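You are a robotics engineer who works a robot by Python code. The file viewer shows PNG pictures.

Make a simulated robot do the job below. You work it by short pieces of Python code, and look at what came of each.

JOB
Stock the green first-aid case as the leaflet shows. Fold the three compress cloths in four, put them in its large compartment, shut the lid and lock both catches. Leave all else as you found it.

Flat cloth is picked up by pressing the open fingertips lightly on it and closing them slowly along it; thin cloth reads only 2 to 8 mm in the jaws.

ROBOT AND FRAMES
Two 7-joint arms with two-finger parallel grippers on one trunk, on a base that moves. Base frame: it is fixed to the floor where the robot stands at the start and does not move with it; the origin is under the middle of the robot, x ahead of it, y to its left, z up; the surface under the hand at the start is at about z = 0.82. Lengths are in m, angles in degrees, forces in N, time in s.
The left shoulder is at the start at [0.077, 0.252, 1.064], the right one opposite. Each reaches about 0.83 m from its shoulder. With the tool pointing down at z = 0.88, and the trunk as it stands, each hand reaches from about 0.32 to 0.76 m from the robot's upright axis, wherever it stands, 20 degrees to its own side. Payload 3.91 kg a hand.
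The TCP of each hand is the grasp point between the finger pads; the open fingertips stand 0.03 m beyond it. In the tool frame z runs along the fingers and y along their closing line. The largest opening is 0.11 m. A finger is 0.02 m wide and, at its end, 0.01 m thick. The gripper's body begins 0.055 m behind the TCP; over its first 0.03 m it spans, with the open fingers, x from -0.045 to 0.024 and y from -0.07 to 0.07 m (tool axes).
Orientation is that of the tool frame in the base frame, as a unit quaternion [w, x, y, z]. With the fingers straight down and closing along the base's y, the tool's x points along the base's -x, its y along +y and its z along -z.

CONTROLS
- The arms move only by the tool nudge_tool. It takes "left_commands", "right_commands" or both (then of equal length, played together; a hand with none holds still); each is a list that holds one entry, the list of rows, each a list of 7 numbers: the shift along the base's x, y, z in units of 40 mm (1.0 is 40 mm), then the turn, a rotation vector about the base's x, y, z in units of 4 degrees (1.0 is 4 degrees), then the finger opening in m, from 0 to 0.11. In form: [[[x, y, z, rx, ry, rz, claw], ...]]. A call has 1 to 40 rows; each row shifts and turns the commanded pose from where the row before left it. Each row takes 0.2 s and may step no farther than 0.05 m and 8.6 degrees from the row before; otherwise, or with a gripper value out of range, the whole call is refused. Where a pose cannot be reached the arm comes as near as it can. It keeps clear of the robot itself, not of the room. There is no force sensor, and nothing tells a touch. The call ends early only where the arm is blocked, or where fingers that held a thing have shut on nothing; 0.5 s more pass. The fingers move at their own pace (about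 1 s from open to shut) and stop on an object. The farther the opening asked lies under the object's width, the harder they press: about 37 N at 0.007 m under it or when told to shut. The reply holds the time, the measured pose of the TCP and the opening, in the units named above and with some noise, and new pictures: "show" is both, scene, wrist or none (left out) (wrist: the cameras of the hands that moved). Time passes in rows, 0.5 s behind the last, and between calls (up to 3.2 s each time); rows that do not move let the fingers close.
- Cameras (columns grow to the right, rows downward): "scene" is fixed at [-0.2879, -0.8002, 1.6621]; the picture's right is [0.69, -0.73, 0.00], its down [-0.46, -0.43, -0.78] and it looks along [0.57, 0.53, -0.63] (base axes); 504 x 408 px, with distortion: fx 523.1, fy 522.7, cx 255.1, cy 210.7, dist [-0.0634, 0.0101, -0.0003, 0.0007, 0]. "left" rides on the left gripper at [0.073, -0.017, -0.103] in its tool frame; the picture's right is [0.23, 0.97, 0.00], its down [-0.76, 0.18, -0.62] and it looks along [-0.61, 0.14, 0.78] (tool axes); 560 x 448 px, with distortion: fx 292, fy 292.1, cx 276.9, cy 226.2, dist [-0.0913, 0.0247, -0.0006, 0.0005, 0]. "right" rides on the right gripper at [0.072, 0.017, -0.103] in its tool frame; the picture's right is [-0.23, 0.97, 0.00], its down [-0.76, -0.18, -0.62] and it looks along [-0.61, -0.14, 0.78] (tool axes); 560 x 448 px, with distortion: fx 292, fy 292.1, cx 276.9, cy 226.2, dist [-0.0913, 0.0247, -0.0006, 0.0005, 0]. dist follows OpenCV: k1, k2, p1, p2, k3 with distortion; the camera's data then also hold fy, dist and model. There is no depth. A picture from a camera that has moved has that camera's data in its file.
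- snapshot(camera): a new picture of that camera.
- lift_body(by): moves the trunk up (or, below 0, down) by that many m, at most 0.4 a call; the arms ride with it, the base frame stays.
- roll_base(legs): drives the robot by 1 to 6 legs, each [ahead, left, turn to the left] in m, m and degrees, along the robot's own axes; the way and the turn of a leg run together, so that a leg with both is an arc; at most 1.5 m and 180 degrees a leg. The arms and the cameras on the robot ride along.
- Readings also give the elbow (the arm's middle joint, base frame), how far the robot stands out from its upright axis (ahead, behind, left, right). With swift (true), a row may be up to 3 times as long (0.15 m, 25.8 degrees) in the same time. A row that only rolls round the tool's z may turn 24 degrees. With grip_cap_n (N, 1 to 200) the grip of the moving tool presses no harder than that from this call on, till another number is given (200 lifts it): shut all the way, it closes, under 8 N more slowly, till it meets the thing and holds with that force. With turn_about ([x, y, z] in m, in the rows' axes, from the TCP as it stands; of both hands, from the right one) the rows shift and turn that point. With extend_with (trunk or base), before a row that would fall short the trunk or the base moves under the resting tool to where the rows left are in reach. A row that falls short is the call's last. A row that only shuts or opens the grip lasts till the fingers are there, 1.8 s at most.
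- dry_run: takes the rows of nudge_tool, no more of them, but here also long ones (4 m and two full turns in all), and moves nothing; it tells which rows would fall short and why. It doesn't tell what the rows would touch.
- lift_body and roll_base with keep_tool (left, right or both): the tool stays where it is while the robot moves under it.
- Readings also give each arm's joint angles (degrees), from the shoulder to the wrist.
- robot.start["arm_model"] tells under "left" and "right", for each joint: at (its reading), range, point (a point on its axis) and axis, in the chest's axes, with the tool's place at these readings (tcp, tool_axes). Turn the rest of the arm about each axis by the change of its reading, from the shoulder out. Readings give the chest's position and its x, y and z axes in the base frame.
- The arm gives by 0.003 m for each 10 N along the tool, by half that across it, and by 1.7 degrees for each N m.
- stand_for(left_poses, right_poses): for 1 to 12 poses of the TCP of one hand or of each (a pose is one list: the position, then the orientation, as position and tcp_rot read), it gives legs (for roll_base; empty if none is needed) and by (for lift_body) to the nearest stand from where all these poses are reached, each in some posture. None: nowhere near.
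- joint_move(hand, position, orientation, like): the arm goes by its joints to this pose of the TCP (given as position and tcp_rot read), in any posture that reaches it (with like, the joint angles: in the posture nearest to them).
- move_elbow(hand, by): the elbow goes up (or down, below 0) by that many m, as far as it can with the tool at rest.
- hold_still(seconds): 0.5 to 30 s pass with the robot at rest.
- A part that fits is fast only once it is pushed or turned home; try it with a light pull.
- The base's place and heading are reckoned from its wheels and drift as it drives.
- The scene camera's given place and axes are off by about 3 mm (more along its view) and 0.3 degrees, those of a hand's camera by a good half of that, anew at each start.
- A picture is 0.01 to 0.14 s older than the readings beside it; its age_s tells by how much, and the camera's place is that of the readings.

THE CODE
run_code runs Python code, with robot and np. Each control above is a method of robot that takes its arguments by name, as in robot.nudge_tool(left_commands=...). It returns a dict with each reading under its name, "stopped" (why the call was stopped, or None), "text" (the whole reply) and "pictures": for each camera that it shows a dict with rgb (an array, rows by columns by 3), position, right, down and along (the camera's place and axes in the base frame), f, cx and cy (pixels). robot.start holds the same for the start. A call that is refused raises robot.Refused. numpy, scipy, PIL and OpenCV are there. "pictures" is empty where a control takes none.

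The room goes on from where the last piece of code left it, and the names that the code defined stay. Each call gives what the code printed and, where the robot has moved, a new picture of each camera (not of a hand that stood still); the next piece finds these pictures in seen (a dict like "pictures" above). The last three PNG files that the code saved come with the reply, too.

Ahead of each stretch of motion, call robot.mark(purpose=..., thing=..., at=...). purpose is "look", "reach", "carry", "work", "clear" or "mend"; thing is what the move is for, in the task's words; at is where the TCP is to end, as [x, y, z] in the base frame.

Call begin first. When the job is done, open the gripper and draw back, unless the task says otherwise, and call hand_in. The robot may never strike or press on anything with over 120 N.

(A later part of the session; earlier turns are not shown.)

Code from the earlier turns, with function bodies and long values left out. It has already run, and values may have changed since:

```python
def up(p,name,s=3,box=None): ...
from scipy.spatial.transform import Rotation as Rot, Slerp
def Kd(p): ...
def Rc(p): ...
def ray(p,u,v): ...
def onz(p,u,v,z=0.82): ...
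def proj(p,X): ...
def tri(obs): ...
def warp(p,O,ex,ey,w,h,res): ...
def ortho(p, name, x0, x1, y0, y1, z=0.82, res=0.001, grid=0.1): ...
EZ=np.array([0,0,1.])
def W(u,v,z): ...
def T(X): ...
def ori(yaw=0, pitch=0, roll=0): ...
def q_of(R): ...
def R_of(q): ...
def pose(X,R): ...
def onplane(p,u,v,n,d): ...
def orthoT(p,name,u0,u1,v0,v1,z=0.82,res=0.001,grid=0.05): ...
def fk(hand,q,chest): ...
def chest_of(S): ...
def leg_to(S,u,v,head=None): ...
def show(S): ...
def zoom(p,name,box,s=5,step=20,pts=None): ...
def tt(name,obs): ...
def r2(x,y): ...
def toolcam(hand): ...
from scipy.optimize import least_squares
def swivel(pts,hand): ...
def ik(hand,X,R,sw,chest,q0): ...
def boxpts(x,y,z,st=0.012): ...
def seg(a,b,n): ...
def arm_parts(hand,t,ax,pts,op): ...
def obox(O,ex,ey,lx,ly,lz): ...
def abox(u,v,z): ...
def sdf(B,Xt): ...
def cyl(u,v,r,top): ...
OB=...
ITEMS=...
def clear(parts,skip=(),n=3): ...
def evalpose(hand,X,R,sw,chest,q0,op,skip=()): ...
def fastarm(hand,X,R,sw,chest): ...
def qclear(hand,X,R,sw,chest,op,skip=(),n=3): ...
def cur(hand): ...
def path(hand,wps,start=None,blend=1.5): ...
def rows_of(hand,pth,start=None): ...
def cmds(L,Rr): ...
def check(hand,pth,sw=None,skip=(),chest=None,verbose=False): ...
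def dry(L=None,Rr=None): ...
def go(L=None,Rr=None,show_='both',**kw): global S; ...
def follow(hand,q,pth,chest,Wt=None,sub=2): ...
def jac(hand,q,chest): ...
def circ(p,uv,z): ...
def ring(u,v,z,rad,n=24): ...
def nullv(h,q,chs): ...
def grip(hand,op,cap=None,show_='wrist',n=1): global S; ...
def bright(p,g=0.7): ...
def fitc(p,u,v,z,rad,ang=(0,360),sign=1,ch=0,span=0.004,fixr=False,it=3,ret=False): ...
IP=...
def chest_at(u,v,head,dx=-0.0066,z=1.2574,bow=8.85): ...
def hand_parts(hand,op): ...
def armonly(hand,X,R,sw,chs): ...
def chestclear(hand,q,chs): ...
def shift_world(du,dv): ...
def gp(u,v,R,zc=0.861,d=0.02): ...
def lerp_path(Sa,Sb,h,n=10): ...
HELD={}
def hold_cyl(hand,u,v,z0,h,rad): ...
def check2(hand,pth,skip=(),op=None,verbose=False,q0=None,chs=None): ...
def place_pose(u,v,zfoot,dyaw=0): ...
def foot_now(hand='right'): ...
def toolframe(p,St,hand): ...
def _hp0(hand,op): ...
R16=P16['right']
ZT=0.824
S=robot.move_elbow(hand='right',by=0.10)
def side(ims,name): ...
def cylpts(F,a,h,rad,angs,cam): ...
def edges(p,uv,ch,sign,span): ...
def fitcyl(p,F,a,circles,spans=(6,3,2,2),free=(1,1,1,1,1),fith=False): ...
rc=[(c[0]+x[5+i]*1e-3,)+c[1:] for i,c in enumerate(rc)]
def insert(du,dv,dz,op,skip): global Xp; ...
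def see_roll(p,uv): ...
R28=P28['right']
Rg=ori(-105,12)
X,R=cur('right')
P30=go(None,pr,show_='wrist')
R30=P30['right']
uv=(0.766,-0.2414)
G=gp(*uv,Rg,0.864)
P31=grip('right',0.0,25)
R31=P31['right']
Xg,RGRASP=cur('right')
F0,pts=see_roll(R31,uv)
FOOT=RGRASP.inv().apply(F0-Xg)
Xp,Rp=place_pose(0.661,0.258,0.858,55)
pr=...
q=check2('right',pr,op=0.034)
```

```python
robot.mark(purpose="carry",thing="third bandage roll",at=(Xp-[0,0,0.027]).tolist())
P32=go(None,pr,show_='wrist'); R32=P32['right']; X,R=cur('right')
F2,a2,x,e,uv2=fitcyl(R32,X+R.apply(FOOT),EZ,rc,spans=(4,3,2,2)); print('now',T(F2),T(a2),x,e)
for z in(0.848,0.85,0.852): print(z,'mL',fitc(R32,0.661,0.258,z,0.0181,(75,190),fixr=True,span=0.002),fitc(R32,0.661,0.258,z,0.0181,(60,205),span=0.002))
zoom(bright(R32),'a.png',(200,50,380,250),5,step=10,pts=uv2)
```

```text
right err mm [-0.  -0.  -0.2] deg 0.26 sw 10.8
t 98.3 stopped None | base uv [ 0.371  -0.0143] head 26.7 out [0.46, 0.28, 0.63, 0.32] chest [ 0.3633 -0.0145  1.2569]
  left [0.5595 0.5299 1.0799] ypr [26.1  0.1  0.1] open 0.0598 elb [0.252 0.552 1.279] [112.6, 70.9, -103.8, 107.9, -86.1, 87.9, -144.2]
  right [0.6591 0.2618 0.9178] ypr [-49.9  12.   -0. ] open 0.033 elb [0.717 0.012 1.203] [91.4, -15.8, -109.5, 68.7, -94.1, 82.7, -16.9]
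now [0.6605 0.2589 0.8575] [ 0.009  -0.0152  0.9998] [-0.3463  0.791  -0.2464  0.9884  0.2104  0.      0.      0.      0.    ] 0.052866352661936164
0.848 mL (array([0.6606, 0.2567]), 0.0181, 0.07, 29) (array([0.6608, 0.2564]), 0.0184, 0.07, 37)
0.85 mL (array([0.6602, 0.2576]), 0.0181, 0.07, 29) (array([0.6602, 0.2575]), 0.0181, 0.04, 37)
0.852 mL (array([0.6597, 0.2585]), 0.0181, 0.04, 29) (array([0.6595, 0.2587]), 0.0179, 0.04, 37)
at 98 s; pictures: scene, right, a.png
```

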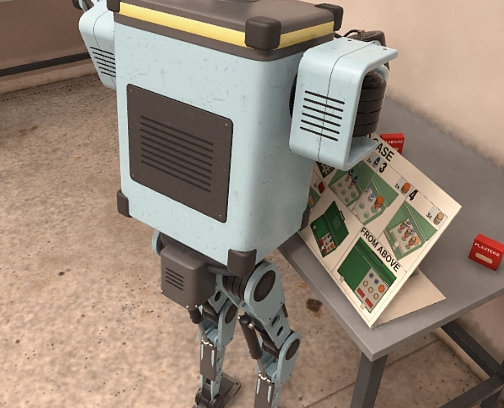

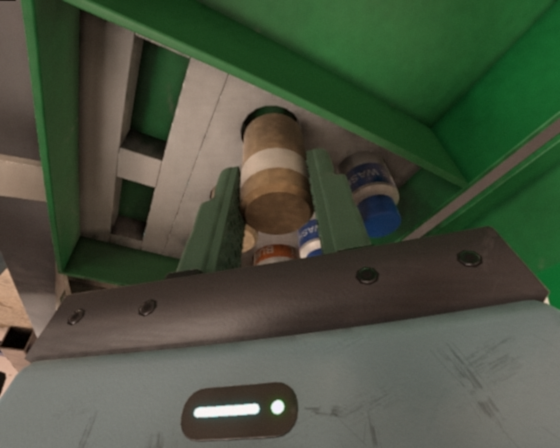

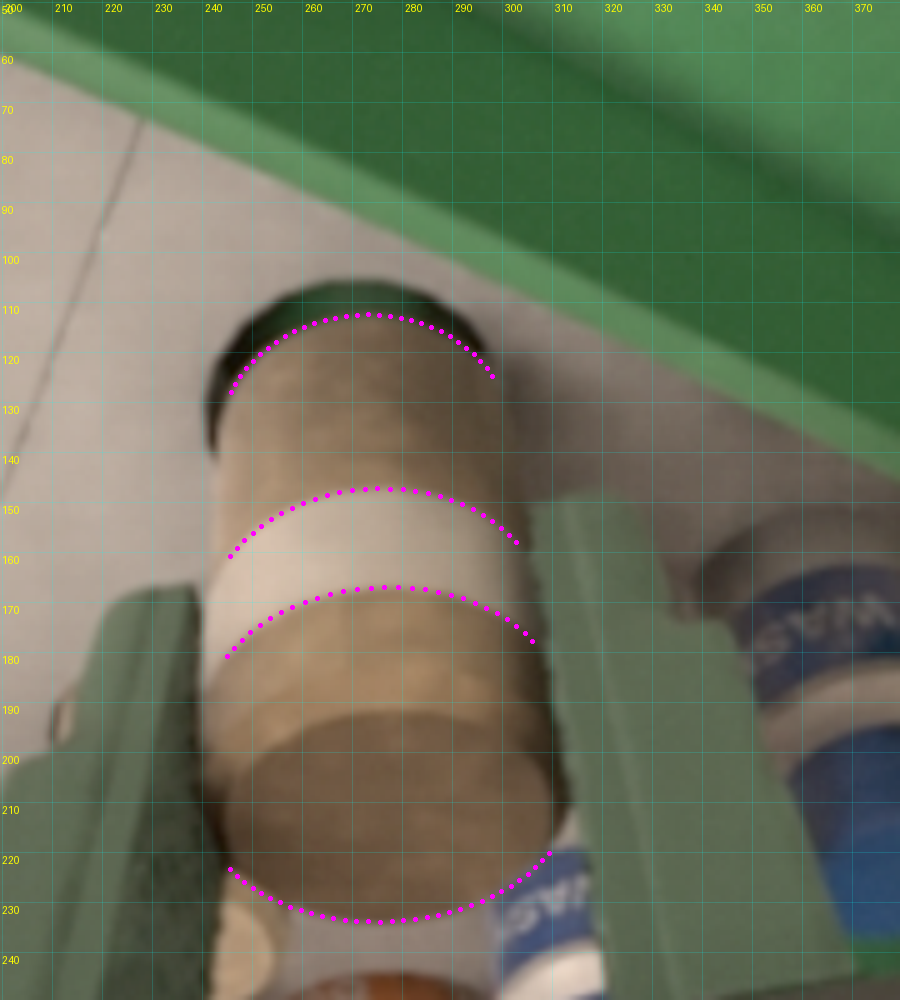

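```python
P33=insert(-0.0004,-0.0010,0.8315-0.8575,0.04,('div',))
orthoT(bright(R28),'a.png',0.54,0.66,0.08,0.31,0.85,0.00015,0.01)
orthoT(bright(R32),'b.png',0.54,0.66,0.08,0.31,0.85,0.00015,0.01)
zoom(bright(R16),'c.png',(440,90,560,210),8,step=10)
```

```text
right rows 5 end sw 11 limit margins [ 79.   7.  36.  64.  68.  33. 155.] min clear [((0.016, 'fing', 'roll2'), 1), ((0.016, 'fing', 'roll2'), 2), ((0.016, 'fing', 'roll2'), 3)]
right err mm [ 0.7 -0.2  0.9] deg 0.0 sw 10.6
t 99.7 stopped None | base uv [ 0.371  -0.0143] head 26.7 out [0.46, 0.28, 0.63, 0.32] chest [ 0.3632 -0.0145  1.2569]
  left [0.5595 0.5298 1.0799] ypr [26.1  0.1  0.1] open 0.0598 elb [0.252 0.552 1.279] [112.6, 70.9, -103.8, 107.9, -86.1, 87.9, -144.2]
  right [0.6594 0.2606 0.8927] ypr [-49.9  12.   -0. ] open 0.033 elb [0.712 0.013 1.188] [88.7, -16.4, -111.3, 66.4, -95.6, 80.8, -17.5]
at 100 s; pictures: scene, right, a.png, b.png, c.png
```

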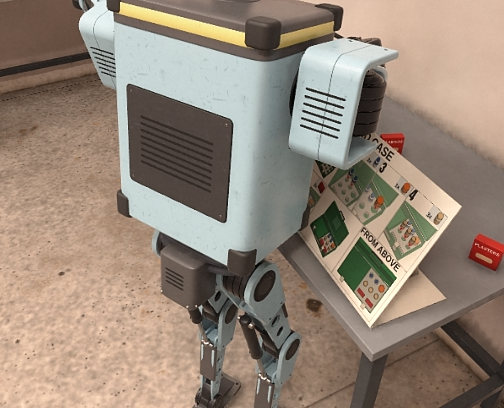

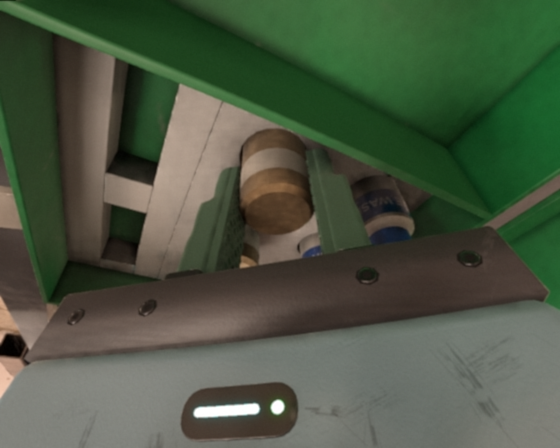

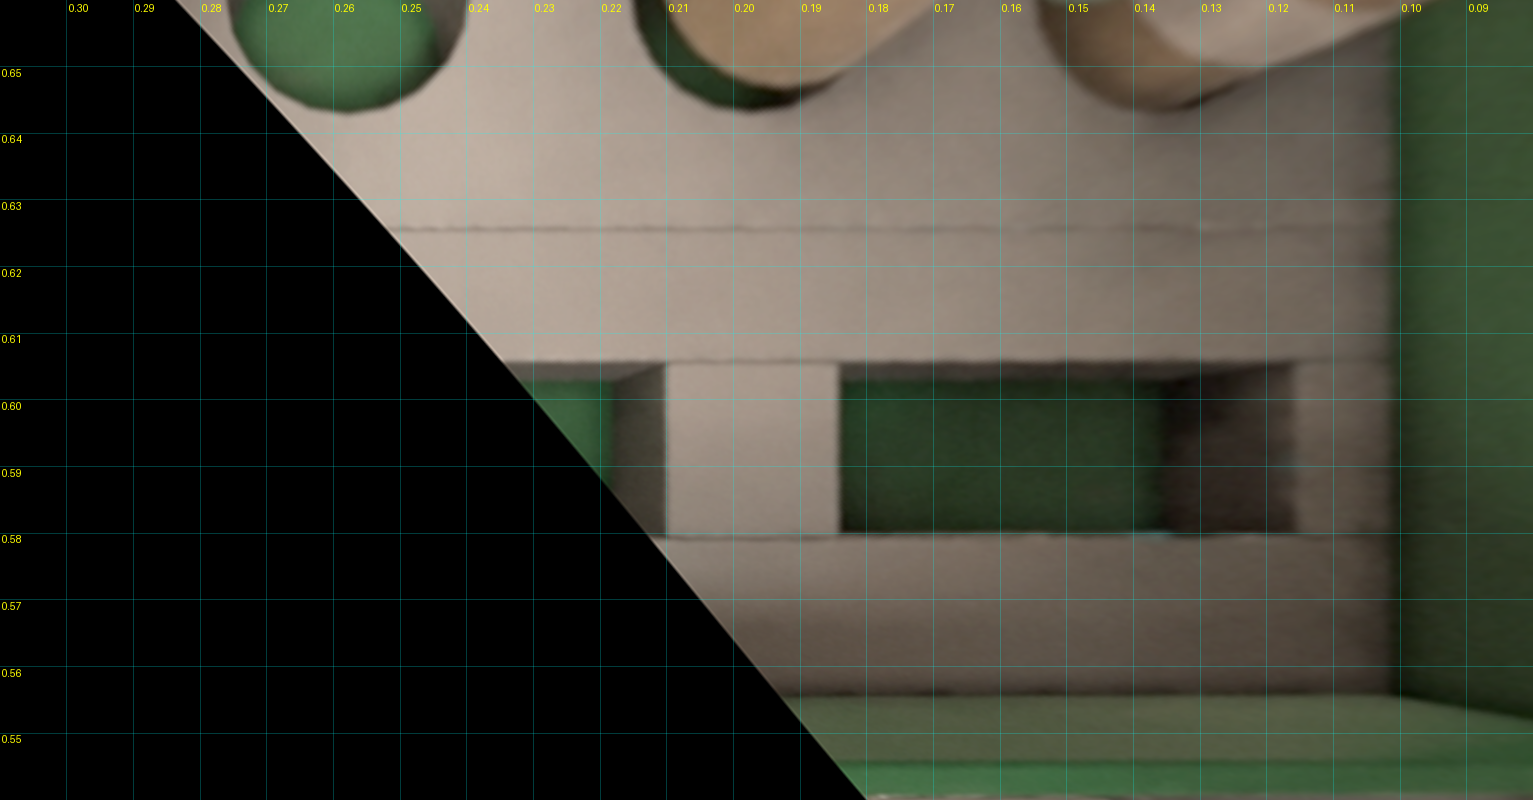

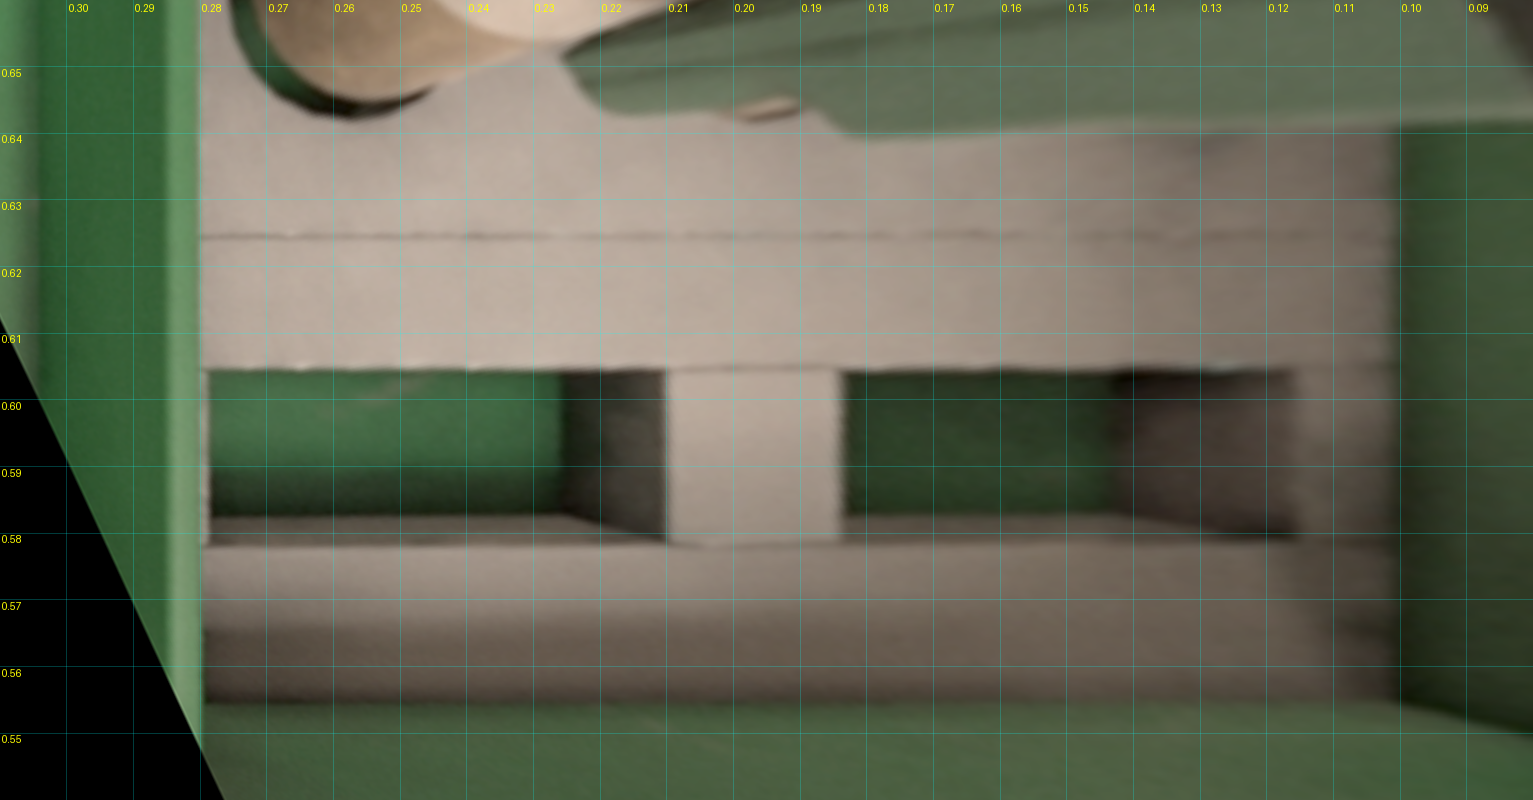

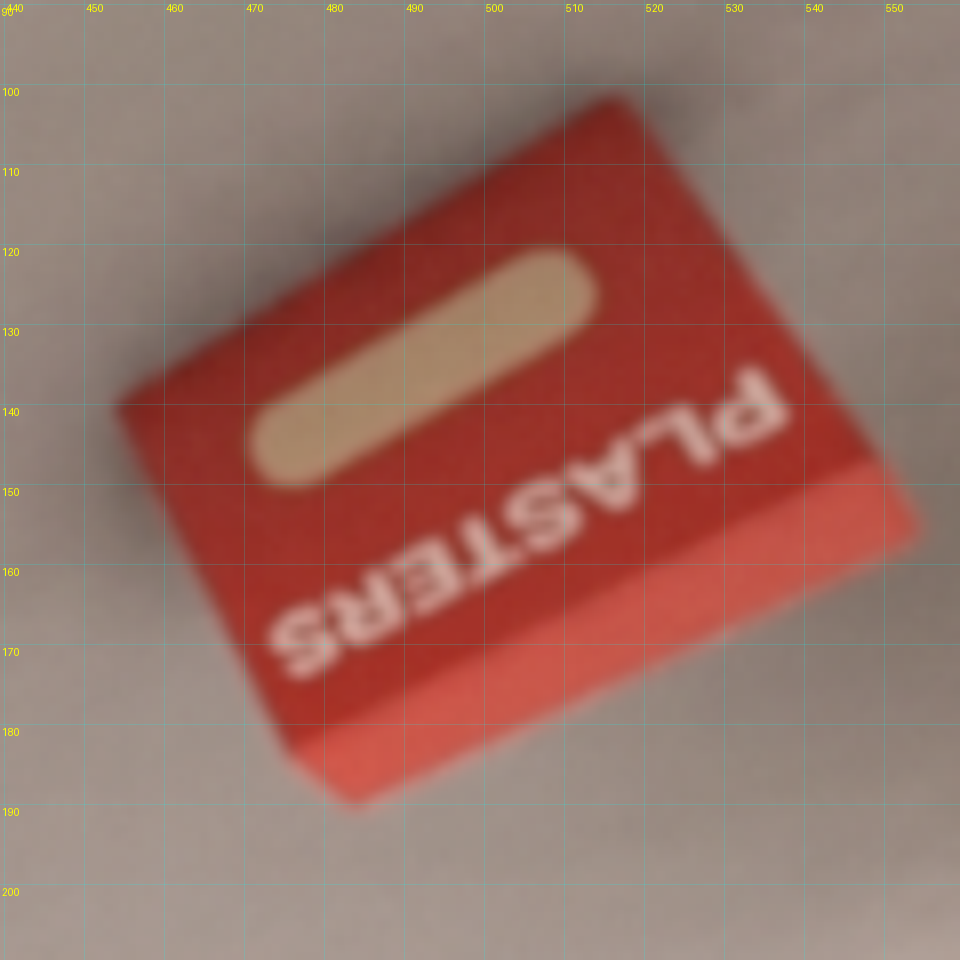

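```python
def boxcorners(u,v,z,ang,L=0.066,Th=0.024,H=0.056,tilt=None):
    a=np.radians(ang); e1=W(np.cos(a),np.sin(a),0); e2=W(-np.sin(a),np.cos(a),0); M=np.array([e1,e2,EZ])
    if tilt is not None: M=Rot.from_rotvec(np.radians(tilt[0])*e1+np.radians(tilt[1])*e2).apply(M)
    return {(i,j,k):W(u,v,z)+i*L/2*M[0]+j*Th/2*M[1]+k*H*M[2] for i in(-1,1) for j in(-1,1) for k in(0,1)}
obs={(1,-1,0):(453.3,140.3),(-1,-1,0):(516.8,100.5),(1,-1,1):(475.3,184),(-1,-1,1):(548.7,146.5),(1,1,1):(484,191),(-1,1,1):(555.5,156.3)}
s=least_squares(lambda x:np.concatenate([proj(R16,boxcorners(x[0],x[1],ZT,x[2],x[3],x[4],x[5])[k])[0]-uv for k,uv in obs.items()]),[0.94,0.118,-23,0.066,0.024,0.056],x_scale=[.01,.01,1,.01,.01,.01]); print('box1',s.x,np.abs(s.fun).max())
B1=s.x[:3]
ITEMS['box1']=obox([B1[0],B1[1],0.82],[np.cos(np.radians(B1[2])),np.sin(np.radians(B1[2])),0],[0,1,0],(-0.033,0.033),(-0.012,0.012),(0,0.059))
ITEMS['roll1']=cyl(0.6602,0.2576,0.017,0.885); OB['wallF']=abox((0.551,0.555),(0.096,0.508),(0.8,0.881))
chs=chest_of(S); q0=np.array(S['right_joint angles'])
for yaw,pit in[(67,10),(67,20),(67,30),(-113,-15),(-113,-25),(-23,-10),(157,10)]:
    R=ori(yaw,pit); q,ep,er,c,s_=evalpose('right',gp(B1[0],B1[1],R,0.865),R,15,chs,q0,0.085 if abs(yaw)in(67,113) else 0.045,('box1','table')); print(yaw,pit,q.round(0),round(ep,3),round(er,1),round(s_),c[:2])
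for v in(0.15,0.2444):
  for yaw,pit in[(0,15),(0,20),(0,30),(-180,-15),(-180,-25)]:
    R=ori(yaw,pit); q,ep,er,c,s_=evalpose('right',gp(0.592,v,R,0.872),R,13,chs,q0,0.07,('table','wallR','div')); print(v,yaw,pit,q.round(0),round(ep,3),round(er,1),round(s_),chestclear('right',q,chs),c[:3])
```

```text
box1 [  0.9437   0.1147 -22.8852   0.0653   0.0252   0.0593] 0.23428085277237187
67 10 [  91.   22. -110.   68.  -91.   56. -172.] 0.001 0.6 16 [(0.013, 'wrist', 'lid'), (0.023, 'shell', 'lid')]
67 20 [  90.   28. -110.   76.  -97.   45. -168.] 0.0 0.0 15 [(0.021, 'wrist', 'lid'), (0.03, 'body', 'lid')]
67 30 [  88.   33. -110.   82. -107.   34. -161.] 0.0 0.0 15 [(0.03, 'body', 'lid'), (0.04, 'wrist', 'lid')]
-113 -15 [  90.   25. -110.   72.  -93.   51.    9.] 0.0 0.0 15 [(0.016, 'wrist', 'lid'), (0.029, 'body', 'lid')]
-113 -25 [  89.   31. -110.   79. -102.   40.   15.] 0.0 0.0 15 [(0.029, 'body', 'lid'), (0.03, 'wrist', 'lid')]
-23 -10 [  88.   13. -108.   45.  -73.   70. -102.] 0.0 0.0 15 [(0.013, 'shell', 'lid'), (0.015, 'cam', 'lid')]
157 10 [  88.   13. -108.   45.  -73.   70.   78.] 0.0 0.0 15 [(0.013, 'shell', 'lid'), (0.058, 'body', 'lid')]
0.15 0 15 [  93.   -7. -118.  108. -114.   79.  -31.] 0.0 0.0 13 0.076 [(0.02, 'shell', 'leaf'), (0.023, 'fing', 'wallF'), (0.025, 'fing', 'catchR')]
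0.15 0 20 [  92.   -9. -119.  108. -116.   83.  -28.] 0.0 0.0 13 0.065 [(0.021, 'fing', 'wallF'), (0.023, 'fing', 'catchR'), (0.029, 'shell', 'leaf')]
0.15 0 30 [  91.  -15. -122.  107. -120.   92.  -23.] 0.0 0.0 13 0.038 [(0.017, 'fing', 'catchR'), (0.017, 'fing', 'wallF'), (0.033, 'fore', 'leaf')]
0.15 -180 -15 [  93.   -7. -118.  108. -114.   79.  149.] 0.0 0.0 13 0.076 [(0.02, 'shell', 'leaf'), (0.023, 'fing', 'wallF'), (0.025, 'fing', 'catchR')]
0.15 -180 -25 [  92.  -12. -120.  108. -118.   88.  155.] 0.0 0.0 13 0.052 [(0.019, 'fing', 'wallF'), (0.02, 'fing', 'catchR'), (0.031, 'body', 'catchR')]
0.2444 0 15 [  91.  -18. -115.   86. -107.   77.  -43.] 0.0 0.0 13 0.057 [(0.023, 'fing', 'wallF'), (0.026, 'fing', 'catchR'), (0.041, 'fing', 'roll1')]
0.2444 0 20 [  91.  -20. -116.   86. -111.   81.  -41.] 0.0 0.0 13 0.054 [(0.021, 'fing', 'wallF'), (0.023, 'fing', 'catchR'), (0.041, 'fing', 'roll1')]
0.2444 0 30 [  86.  -23. -116.   84. -120.   91.  -38.] 0.0 0.0 9 0.048 [(0.017, 'fing', 'wallF'), (0.018, 'fing', 'catchR'), (0.034, 'elbow', 'leaf')]
0.2444 -180 -15 [  91.  -18. -115.   86. -107.   77.  137.] 0.0 0.0 13 0.057 [(0.023, 'fing', 'wallF'), (0.026, 'fing', 'catchR'), (0.041, 'fing', 'roll1')]
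0.2444 -180 -25 [  90.  -22. -117.   85. -114.   85.  142.] 0.0 0.0 13 0.05 [(0.019, 'fing', 'wallF'), (0.021, 'fing', 'catchR'), (0.031, 'body', 'catchR')]
at 100 s; pictures: none, as the robot has not moved
```

```python
robot.mark(purpose="clear",thing="third bandage roll",at=(Xp+[0,0,0.08]).tolist())
grip('right',0.042,show_='none'); HELD.clear()
Rg=ori(67.1,24); G=gp(B1[0],B1[1],Rg,0.866)
X,R=cur('right')
pr=path('right',[(X+[0,0,0.045],R,0.042,0.02),(W(0.68,0.20,1.05),ori(-30,15),0.05),(W(0.745,0.065,1.11),ori(0,20),0.06),(W(0.85,-0.02,1.10),ori(35,24),0.08),(G+W(0.0,-0.05,0.14),ori(62,24),0.088),(G+W(0.003,-0.005,0.075),Rg,0.088,0.03)])
q=check2('right',pr,skip=('roll3','roll2','roll1','div'),verbose=True)
check2('right',path('right',[(G,Rg,0.088)],start=pr[-1][:2]),q0=q,op=0.088,skip=('box1','table'),verbose=True); dry(None,pr+path('right',[(G,Rg,0.088)],start=pr[-1][:2]))
```

```text
t 100.2 stopped None | base uv [ 0.371  -0.0143] head 26.7 out [0.46, 0.28, 0.63, 0.32] chest [ 0.3632 -0.0146  1.2569]
  left [0.5595 0.5298 1.0799] ypr [26.1  0.1  0.1] open 0.0598 elb [0.252 0.552 1.279] [112.6, 70.9, -103.8, 107.9, -86.1, 87.9, -144.2]
  right [0.6593 0.2606 0.8926] ypr [-49.9  12.   -0. ] open 0.0418 elb [0.712 0.013 1.188] [88.7, -16.4, -111.4, 66.4, -95.6, 80.7, -17.5]
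0 [0.659 0.261 0.899] sw 11 [  89.  -16. -111.   67.  -95.   81.  -17.] (0.019, 'fing', 'blueA') None
1 [0.659 0.261 0.916] sw 11 [  91.  -16. -110.   69.  -94.   82.  -17.] (0.019, 'fing', 'blueA') None
2 [0.66  0.258 0.937] sw 11 [  94.  -15. -108.   72.  -93.   84.  -17.] (0.024, 'fing', 'blueA') None
3 [0.665 0.245 0.966] sw 12 [  97.  -11. -107.   78.  -92.   86.  -18.] (0.047, 'fing', 'blueA') None
4 [0.671 0.227 0.999] sw 13 [ 101.   -8. -105.   85.  -91.   88.  -21.] (0.077, 'fing', 'blueA') None
5 [0.677 0.209 1.032] sw 14 [ 105.   -4. -103.   92.  -90.   90.  -25.] (0.095, 'body', 'lid') None
6 [0.687 0.185 1.056] sw 15 [ 108.    1. -102.   99.  -90.   91.  -30.] (0.093, 'fing', 'lid') None
7 [0.702 0.154 1.071] sw 16 [ 111.    7. -102.  106.  -91.   90.  -36.] (0.081, 'fing', 'leaf') None
8 [0.718 0.122 1.085] sw 16 [ 113.   14. -102.  114.  -93.   90.  -42.] (0.054, 'fing', 'leaf') None
9 [0.733 0.09  1.099] sw 16 [ 115.   21. -102.  120.  -94.   90.  -49.] (0.045, 'fing', 'leaf') None
10 [0.75  0.063 1.108] sw 15 [ 117.   27. -102.  125.  -96.   89.  -58.] (0.057, 'fing', 'lid') None
11 [0.771 0.044 1.108] sw 14 [ 117.   34. -103.  127.  -99.   86.  -69.] (0.043, 'fing', 'lid') None
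12 [0.792 0.027 1.105] sw 13 [ 117.   40. -104.  129. -102.   83.  -80.] (0.034, 'fing', 'lid') None
13 [0.814 0.009 1.103] sw 12 [ 117.   46. -105.  129. -104.   79.  -92.] (0.037, 'fing', 'lid') None
14 [ 0.835 -0.008  1.101] sw 10 [ 117.   52. -106.  128. -105.   75. -104.] (0.051, 'fing', 'lid') None
15 [ 0.858 -0.011  1.093] sw 10 [ 115.   54. -107.  125. -106.   70. -116.] (0.054, 'fing', 'lid') None
16 [0.881 0.007 1.074] sw 11 [ 112.   52. -108.  118. -105.   64. -127.] (0.037, 'fing', 'lid') None
17 [0.905 0.027 1.054] sw 12 [ 109.   49. -108.  111. -103.   59. -139.] (0.025, 'fing', 'lid') None
18 [0.928 0.047 1.034] sw 12 [ 106.   45. -108.  102.  -99.   55. -151.] (0.016, 'body', 'lid') None
19 [0.941 0.065 1.012] sw 13 [ 103.   42. -108.   95.  -97.   52. -159.] (0.016, 'body', 'lid') None
20 [0.942 0.082 0.989] sw 13 [ 100.   38. -108.   91.  -97.   50. -162.] (0.013, 'body', 'lid') None
21 [0.943 0.097 0.967] sw 14 [  98.   35. -108.   87.  -97.   48. -164.] (0.015, 'body', 'lid') None
22 [0.944 0.102 0.959] sw 14 [  97.   34. -108.   86.  -97.   47. -165.] (0.015, 'body', 'lid') None
right rows 23 end sw 14 limit margins [53.  7. 36. 15. 58. 24.  7.] min clear [((0.013, 'body', 'lid'), 20), ((0.015, 'body', 'lid'), 21), ((0.015, 'body', 'lid'), 22)]
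0 [0.943 0.103 0.949] sw 14 [  96.   34. -109.   85.  -97.   46. -165.] (0.017, 'body', 'lid') None
1 [0.942 0.105 0.922] sw 15 [  93.   32. -109.   83.  -99.   44. -165.] (0.022, 'body', 'lid') None
2 [0.941 0.107 0.894] sw 15 [  91.   31. -110.   80. -100.   41. -165.] (0.026, 'body', 'lid') None
3 [0.941 0.107 0.884] sw 15 [  90.   30. -110.   79. -100.   40. -165.] (0.028, 'body', 'lid') None
right rows 4 end sw 15 limit margins [74. 53. 37. 59. 64. 69.  7.] min clear [((0.017, 'body', 'lid'), 0), ((0.022, 'body', 'lid'), 1), ((0.026, 'body', 'lid'), 2)]
every row is in reach
at 100 s; pictures: scene, right
```

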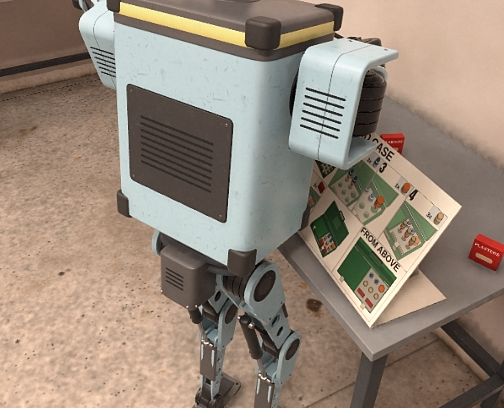

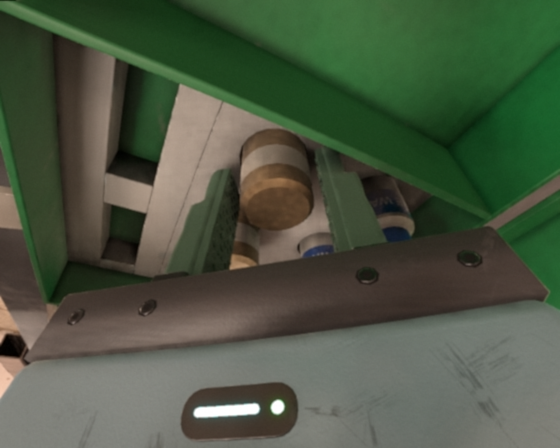

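```python
tz=Rg.as_matrix()[:,2]
pr=path('right',[(X+[0,0,0.045],R,0.042,0.02),(W(0.68,0.20,1.05),ori(-30,15),0.05),(W(0.745,0.06,1.11),ori(0,20),0.06),(W(0.85,-0.04,1.10),ori(35,24),0.08),(G+W(-0.005,-0.085,0.13),ori(62,24),0.088),(G+W(0.0,-0.035,0.07),Rg,0.088,0.03)])
q=check2('right',pr,skip=('roll3','roll2','roll1','div','blueA'))
check2('right',path('right',[(G,Rg,0.088)],start=pr[-1][:2]),q0=q,op=0.088,skip=('box1','table'))
robot.mark(purpose="reach",thing="first plaster box",at=G.tolist())
P34=go(None,pr,show_='wrist'); R34=P34['right']
BD=dict(L=0.0655,Th=0.0245,H=0.059)
def boxedges(c,keys,n=12):
    return [seg(c[a]*0.88+c[b]*0.12,c[a]*0.12+c[b]*0.88,n) for a,b in keys]
def fitbox(p,x0,keys,free=(1,1,1,1,0,0,0,0,0),spans=(7,4,2.5,2),ch=[1,-1,0]):
    x0=np.array(list(x0)+[0]*(6-len(x0))+[BD['L'],BD['Th'],BD['H']],float); sc=np.array([1e-3,1e-3,1e-3,1,1,1,1e-3,1e-3,1e-3])*np.array(free); d=np.zeros(9)
    def model(d):
        x=x0+d*sc; return x,[proj(p,e) for e in boxedges(boxcorners(x[0],x[1],x[2],x[3],x[6],x[7],x[8],tilt=x[4:6]),keys)]
    for sp in spans:
        Es=[edges(p,uv,ch,0,sp) for uv in model(d)[1]]
        s=least_squares(lambda d:np.concatenate([((uv-E)*n).sum(1) for uv,(E,n) in zip(model(d)[1],Es)]+[d*0.02]),d,loss='cauchy',f_scale=0.4); d=s.x
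    x,uvs=model(d); print('box',x,'res',round(float(np.median(np.abs(s.fun))),2)); return x,np.vstack(uvs)
KE=[((-1,-1,0),(1,-1,0)),((-1,-1,0),(-1,-1,1)),((1,-1,0),(1,-1,1)),((-1,1,1),(1,1,1)),((-1,-1,1),(-1,1,1)),((1,-1,1),(1,1,1)),((-1,-1,1),(1,-1,1))]
xb,pts=fitbox(R34,[B1[0],B1[1],ZT,B1[2]],KE,free=(1,1,0,1,0,0,1,1,1))
zoom(R34,'a.png',(180,20,380,220),5,step=10,pts=pts)
```

```text
right rows 23 end sw 15 limit margins [53.  7. 36. 13. 58. 24.  7.] min clear [((0.022, 'body', 'lid'), 21), ((0.022, 'body', 'lid'), 22), ((0.024, 'body', 'lid'), 20)]
right rows 4 end sw 16 limit margins [73. 53. 36. 55. 64. 70.  7.] min clear [((0.024, 'body', 'lid'), 0), ((0.025, 'body', 'lid'), 1), ((0.027, 'body', 'lid'), 2)]
right err mm [-0.1  0.4 -0.7] deg 0.2 sw 15.0
t 105.2 stopped None | base uv [ 0.371  -0.0143] head 26.7 out [0.6, 0.28, 0.63, 0.52] chest [ 0.3632 -0.0145  1.2571]
  left [0.5596 0.53   1.08  ] ypr [26.1  0.1  0.1] open 0.0598 elb [0.252 0.552 1.279] [112.6, 70.9, -103.8, 107.9, -86.1, 87.9, -144.2]
  right [0.9405 0.0726 0.9536] ypr [67.1 23.9  0.1] open 0.088 elb [ 0.824 -0.274  1.238] [97.6, 38.6, -110.2, 90.2, -97.3, 45.7, -165.2]
box [  0.9424   0.1142   0.824  -23.7807   0.       0.       0.0651   0.0227   0.0607] res 0.03
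at 105 s; pictures: scene, right, a.png
```

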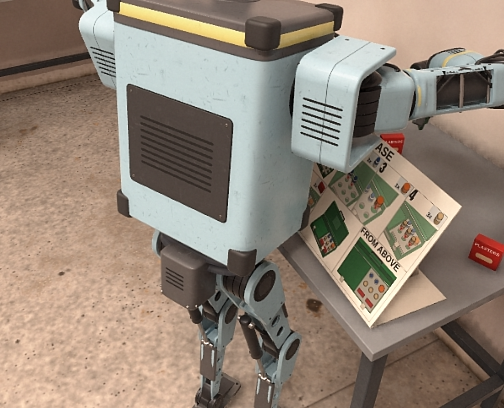

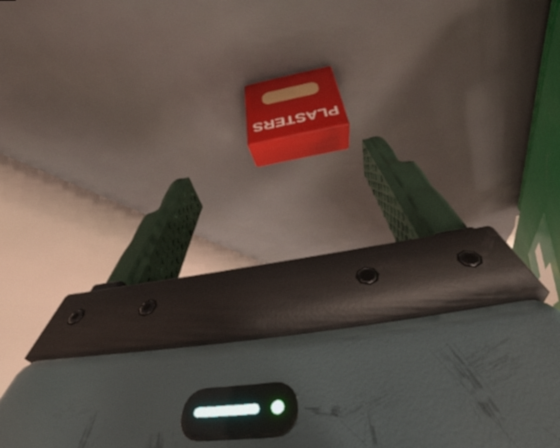

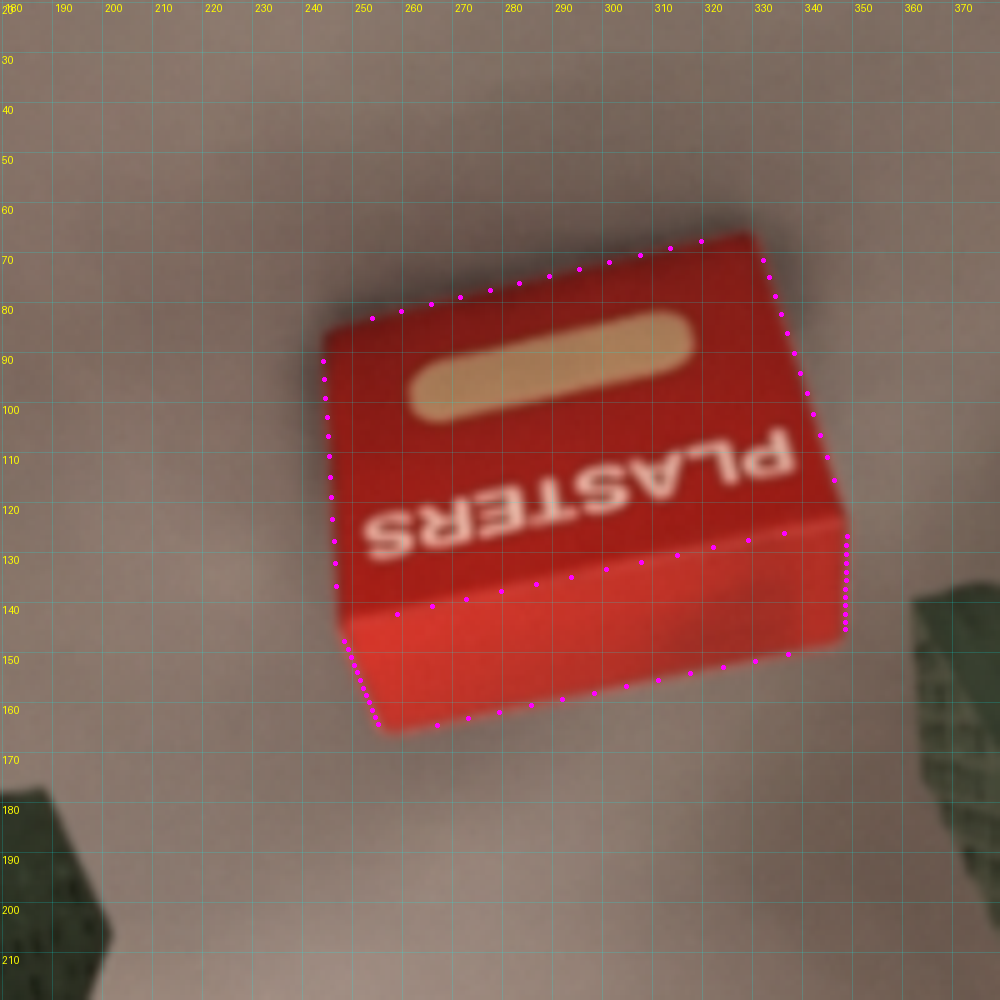

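```python
BD=dict(L=0.065,Th=0.024,H=0.06)
Rg=ori(66.5,24); G=gp(0.9427,0.1147,Rg,0.867)
go(None,path('right',[(G+W(0,-0.01,0.03),Rg,0.088,0.03),(G,Rg,0.088,0.02)]),show_='none'); P35=grip('right',0.0,25); R35=P35['right']; Xg,RGRASP=cur('right')
KH=[KE[0],KE[3],KE[6],KE[4],KE[5]]
xb,pts=fitbox(R35,[0.9427,0.1147,ZT,-23.5],KH,free=(1,1,1,1,0,0,0,0,0),spans=(4,3,2,2))
zoom(R35,'a.png',(170,60,390,270),5,step=10,pts=pts)
```

```text
right err mm [-0.6 -0.1  0.1] deg 0.27 sw 15.6
t 106.6 stopped None | base uv [ 0.371  -0.0143] head 26.7 out [0.61, 0.28, 0.63, 0.47] chest [ 0.3631 -0.0146  1.2571]
  left [0.5595 0.5298 1.08  ] ypr [26.1  0.1  0.1] open 0.0598 elb [0.252 0.552 1.279] [112.6, 70.9, -103.8, 107.9, -86.1, 87.8, -144.2]
  right [0.9389 0.1072 0.8854] ypr [66.5 23.9 -0.3] open 0.088 elb [ 0.822 -0.227  1.196] [89.9, 30.1, -110.8, 79.6, -101.2, 40.6, -163.5]
t 108.0 stopped None | base uv [ 0.371  -0.0143] head 26.7 out [0.6, 0.28, 0.63, 0.47] chest [ 0.3631 -0.0146  1.257 ]
  left [0.5595 0.5298 1.0799] ypr [26.1  0.1  0.1] open 0.0598 elb [0.252 0.552 1.279] [112.6, 70.9, -103.8, 107.9, -86.1, 87.8, -144.2]
  right [0.9387 0.1072 0.8854] ypr [66.5 23.9 -0.3] open 0.0653 elb [ 0.822 -0.227  1.196] [89.9, 30.1, -110.8, 79.6, -101.3, 40.6, -163.4]
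box [  0.9423   0.1153   0.8243 -23.7906   0.       0.       0.065    0.024    0.06  ] res 0.17
at 108 s; pictures: scene, right, a.png
```

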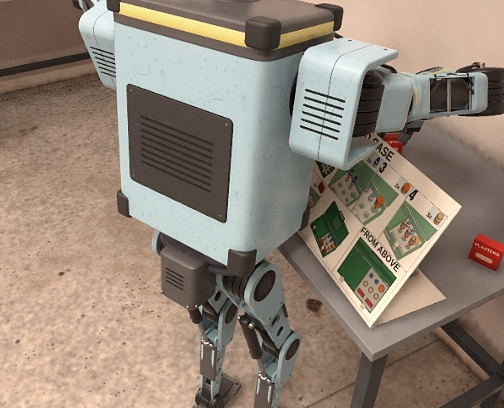

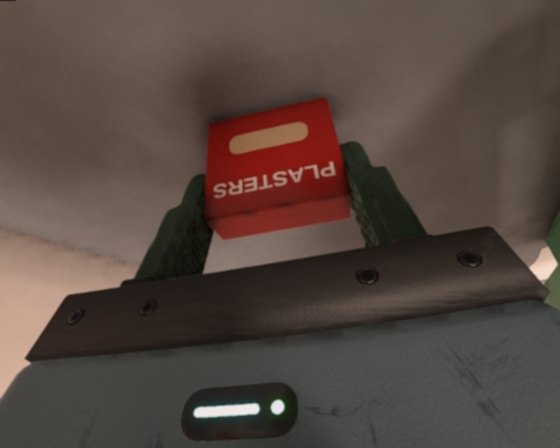

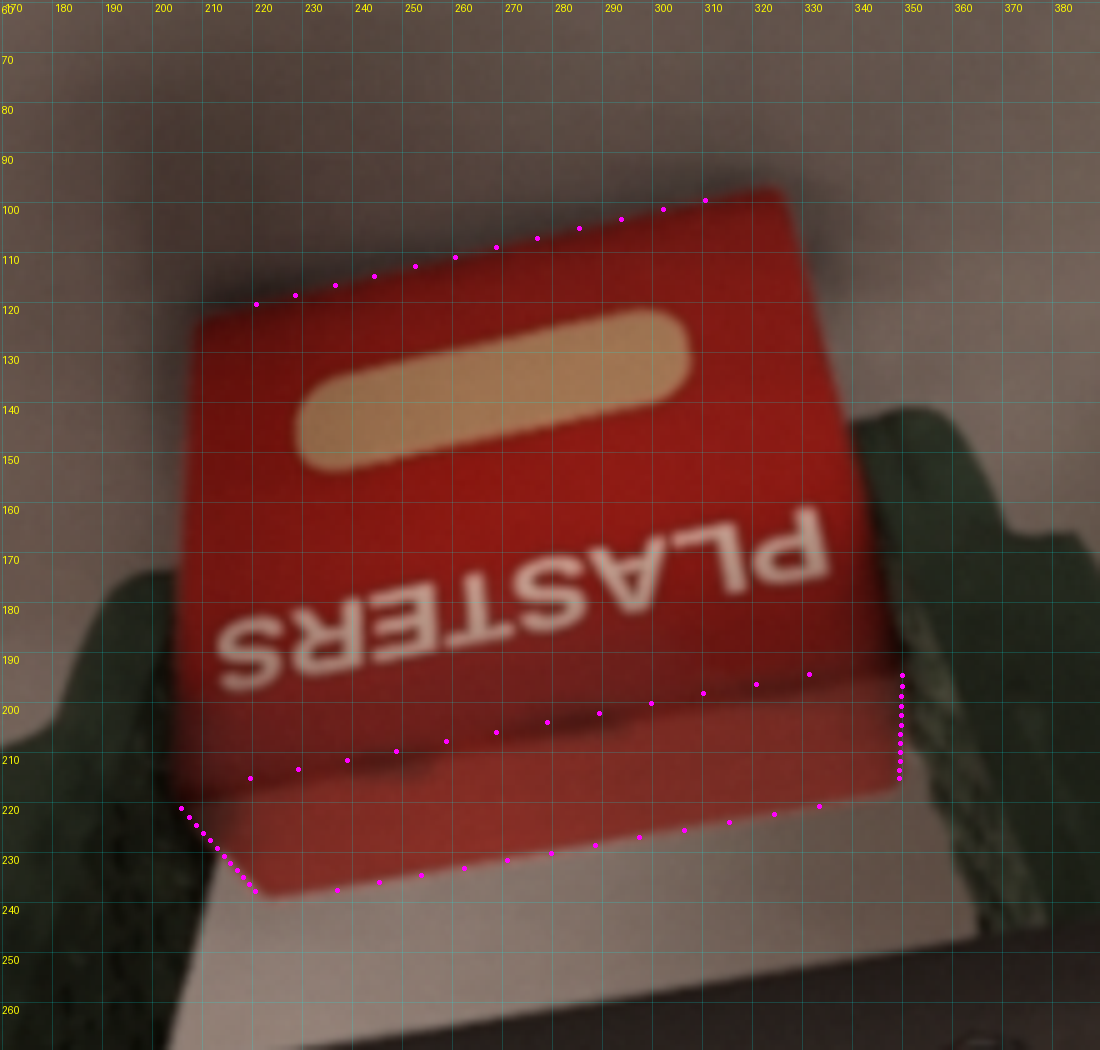

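```python
o34={(1,-1,0):(243.8,85.7),(-1,-1,0):(330.2,65.3),(1,-1,1):(247.3,144.2),(-1,-1,1):(349.2,123),(1,1,1):(256,166.7),(-1,1,1):(348.8,147.6)}
o35={(1,-1,0):(208.3,123),(-1,-1,0):(326,96),(1,-1,1):(202.5,220.5),(-1,-1,1):(351,193.5),(1,1,1):(221.7,239.5),(-1,1,1):(349.5,217.3)}
def fb(x):
    return np.concatenate([proj(R34,boxcorners(x[0],x[1],x[2],x[3],x[4],x[5],x[6])[k])[0]-uv for k,uv in o34.items()]+[proj(R35,boxcorners(x[7],x[8],x[2],x[9],x[4],x[5],x[6])[k])[0]-uv for k,uv in o35.items()]+[[(x[4]-0.066)*2000]])
s=least_squares(fb,[0.942,0.115,ZT,-23.5,0.066,0.024,0.06,0.942,0.115,-23.5],x_scale=[.01,.01,.01,1,.01,.01,.01,.01,.01,1]); print(s.x,np.abs(s.fun).max())
BD=dict(L=s.x[4],Th=s.x[5],H=s.x[6]); F0=W(s.x[7],s.x[8],s.x[2]); ANG=s.x[9]
FOOT=RGRASP.inv().apply(F0-Xg); del ITEMS['box1']
HELD['right']=RGRASP.inv().apply(np.array(list(boxcorners(*T(F0),ANG,**BD).values()))-Xg)
Xp,Rp=place_pose(0.592,0.150,0.859,-90-ANG)
pr=path('right',[(Xg+W(0,-0.012,0.035),Rg,0,0.025),(Xg+W(-0.005,-0.085,0.12),ori(62,24),0,0.035),(W(0.85,-0.05,1.10),ori(40,24),0),(W(0.745,0.05,1.13),ori(15,24),0),(W(0.63,0.145,1.09),ori(0,24),0),(Xp+[0,0,0.06],Rp,0,0.035),(Xp,Rp,0,0.02)])
q=check2('right',pr,op=0.066,verbose=True)
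check2('right',path('right',[(Xp-[0,0,0.028],Rp,0)],start=(Xp,Rp)),op=0.071,q0=q,verbose=True,skip=('wallR','wallF','catchR')); dry(None,pr)
```

```text
[  0.9424   0.1145   0.8226 -23.6549   0.0658   0.0222   0.0618   0.9425   0.1157 -24.0218] 0.9948120315272035
0 [0.939 0.104 0.894] sw 16 [  91.   31. -111.   81. -101.   41. -163.] (0.027, 'wrist', 'lid') (0.082, 'held', 'lid')
1 [0.939 0.096 0.915] sw 15 [  93.   33. -110.   85. -100.   43. -163.] (0.025, 'body', 'lid') (0.077, 'held', 'lid')
2 [0.938 0.078 0.94 ] sw 15 [  96.   37. -110.   90. -100.   45. -161.] (0.024, 'body', 'lid') (0.071, 'held', 'lid')
3 [0.936 0.056 0.966] sw 14 [  99.   42. -110.   95. -100.   47. -160.] (0.024, 'body', 'lid') (0.069, 'held', 'lid')
4 [0.934 0.033 0.992] sw 14 [ 102.   46. -110.  100. -100.   50. -159.] (0.033, 'body', 'lid') (0.072, 'held', 'lid')
5 [0.922 0.012 1.018] sw 13 [ 106.   51. -110.  106. -101.   53. -152.] (0.04, 'body', 'lid') (0.07, 'held', 'lid')
6 [ 0.899 -0.007  1.044] sw 11 [ 109.   55. -109.  115. -104.   58. -142.] (0.057, 'body', 'lid') (0.072, 'held', 'lid')
7 [ 0.877 -0.027  1.07 ] sw 10 [ 113.   59. -109.  122. -105.   63. -133.] (0.078, 'fing', 'lid') (0.086, 'held', 'lid')
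8 [ 0.853 -0.041  1.094] sw 8 [ 116.   61. -107.  129. -105.   69. -123.] (0.091, 'fing', 'lid') (0.099, 'held', 'lid')
9 [ 0.827 -0.028  1.107] sw 9 [ 118.   57. -106.  132. -105.   74. -110.] (0.076, 'fing', 'lid') (0.085, 'held', 'lid')
10 [ 0.799 -0.001  1.115] sw 11 [ 118.   49. -104.  134. -104.   79.  -94.] (0.058, 'fing', 'lid') (0.061, 'held', 'lid')
11 [0.771 0.025 1.123] sw 13 [ 119.   40. -103.  133. -102.   83.  -81.] (0.059, 'fing', 'lid') (0.053, 'held', 'lid')
12 [0.743 0.051 1.126] sw 15 [ 119.   31. -101.  131.  -99.   87.  -68.] (0.075, 'fing', 'leaf') (0.064, 'held', 'leaf')
13 [0.714 0.076 1.119] sw 17 [ 119.   23. -100.  129.  -98.   89.  -58.] (0.044, 'fing', 'leaf') (0.036, 'held', 'leaf')
14 [0.684 0.1   1.109] sw 18 [ 118.   15. -100.  126.  -97.   91.  -50.] (0.029, 'fing', 'leaf') (0.038, 'held', 'leaf')
15 [0.655 0.124 1.099] sw 19 [ 116.    7. -100.  122.  -95.   92.  -42.] (0.051, 'fing', 'leaf') (0.059, 'held', 'leaf')
16 [0.63  0.143 1.083] sw 19 [ 115.    0. -101.  119.  -95.   93.  -36.] (0.07, 'fing', 'leaf') (0.077, 'held', 'leaf')
17 [0.614 0.147 1.053] sw 19 [ 112.   -3. -103.  118.  -98.   92.  -33.] (0.072, 'fing', 'leaf') (0.079, 'held', 'leaf')
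18 [0.6   0.148 1.022] sw 19 [ 109.   -7. -107.  117. -101.   90.  -29.] (0.071, 'fing', 'leaf') (0.078, 'held', 'roll2')
19 [0.587 0.15  0.991] sw 18 [ 106.  -10. -110.  116. -104.   89.  -27.] (0.071, 'fing', 'leaf') (0.05, 'held', 'wallR')
20 [0.583 0.15  0.967] sw 18 [ 103.  -11. -113.  114. -107.   88.  -26.] (0.055, 'fing', 'wallR') (0.029, 'held', 'wallR')
21 [0.583 0.15  0.947] sw 18 [ 101.  -12. -116.  113. -109.   86.  -25.] (0.035, 'fing', 'wallR') (0.017, 'held', 'wallR')
22 [0.583 0.15  0.929] sw 18 [ 100.  -13. -118.  111. -111.   85.  -25.] (0.018, 'fing', 'wallR') (0.017, 'held', 'wallR')
23 [0.583 0.15  0.922] sw 18 [  99.  -13. -119.  111. -112.   85.  -25.] (0.012, 'fing', 'wallR') (0.017, 'held', 'wallR')
right rows 24 end sw 18 limit margins [51. 10. 28. 10. 52. 22.  9.] min clear [((0.012, 'fing', 'wallR'), 23), ((0.018, 'fing', 'wallR'), 22), ((0.024, 'body', 'lid'), 2)]
0 [0.583 0.15  0.915] sw 19 [  98.  -13. -120.  110. -113.   84.  -25.] (0.042, 'fing', 'roll2') (0.043, 'held', 'roll2')
1 [0.583 0.15  0.901] sw 19 [  97.  -14. -121.  109. -114.   83.  -24.] (0.042, 'fing', 'roll2') (0.043, 'held', 'roll2')
2 [0.583 0.15  0.894] sw 19 [  96.  -14. -122.  108. -115.   83.  -24.] (0.042, 'fing', 'roll2') (0.043, 'held', 'roll2')
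right rows 3 end sw 19 limit margins [ 72.   9.  25.  34.  49.  31. 147.] min clear [((0.042, 'fing', 'roll2'), 0), ((0.042, 'fing', 'roll2'), 1), ((0.042, 'fing', 'roll2'), 2)]
every row is in reach
at 108 s; pictures: scene
```

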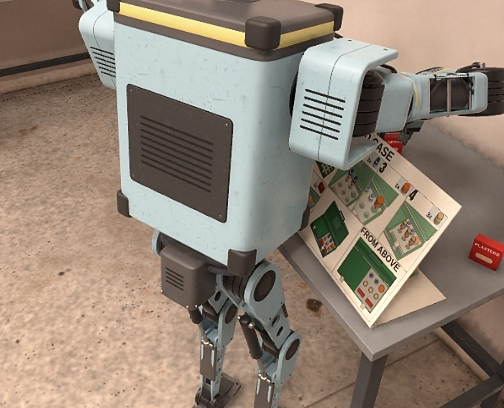

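```python
robot.mark(purpose="carry",thing="first plaster box",at=(Xp-[0,0,0.028]).tolist())
P36=go(None,pr,show_='wrist'); R36=P36['right']; fn=foot_now(); print(fn)
xb,pts=fitbox(R36,[fn[0],fn[1],fn[2],-90],[KE[0],KE[3],KE[4],KE[5]],free=(1,1,0,1,0,0,0,0,0),spans=(4,3,2,2))
def slotpts(v,z=0.85,u=0.592): 
    c=[W(u+i*0.0131,v+j*0.03425,z) for i,j in((-1,-1),(-1,1),(1,1),(1,-1),(-1,-1))]; return np.vstack([seg(c[i],c[i+1],8) for i in range(4)])
zoom(bright(R36),'a.png',(170,50,390,270),5,step=10,pts=np.vstack([pts,proj(R36,slotpts(0.150))]))
orthoT(bright(R36),'b.png',0.54,0.64,0.08,0.31,0.85,0.00015,0.01)
```

```text
right err mm [ 0.4  0.2 -0. ] deg 0.28 sw 19.2
t 113.2 stopped None | base uv [ 0.371  -0.0143] head 26.7 out [0.46, 0.28, 0.63, 0.32] chest [ 0.3631 -0.0146  1.2571]
  left [0.5595 0.5298 1.0799] ypr [26.1  0.1  0.1] open 0.0598 elb [0.252 0.552 1.279] [112.6, 70.9, -103.8, 107.9, -86.1, 87.8, -144.2]
  right [0.5831 0.1502 0.9218] ypr [ 0.3 24.  -0.1] open 0.0653 elb [0.733 0.001 1.242] [99.3, -13.1, -119.2, 110.8, -111.6, 84.3, -24.2]
[0.5925 0.1503 0.859 ]
box [  0.5898   0.1498   0.859  -88.1227   0.       0.       0.0658   0.0222   0.0618] res 0.67
at 113 s; pictures: scene, right, a.png, b.png
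```

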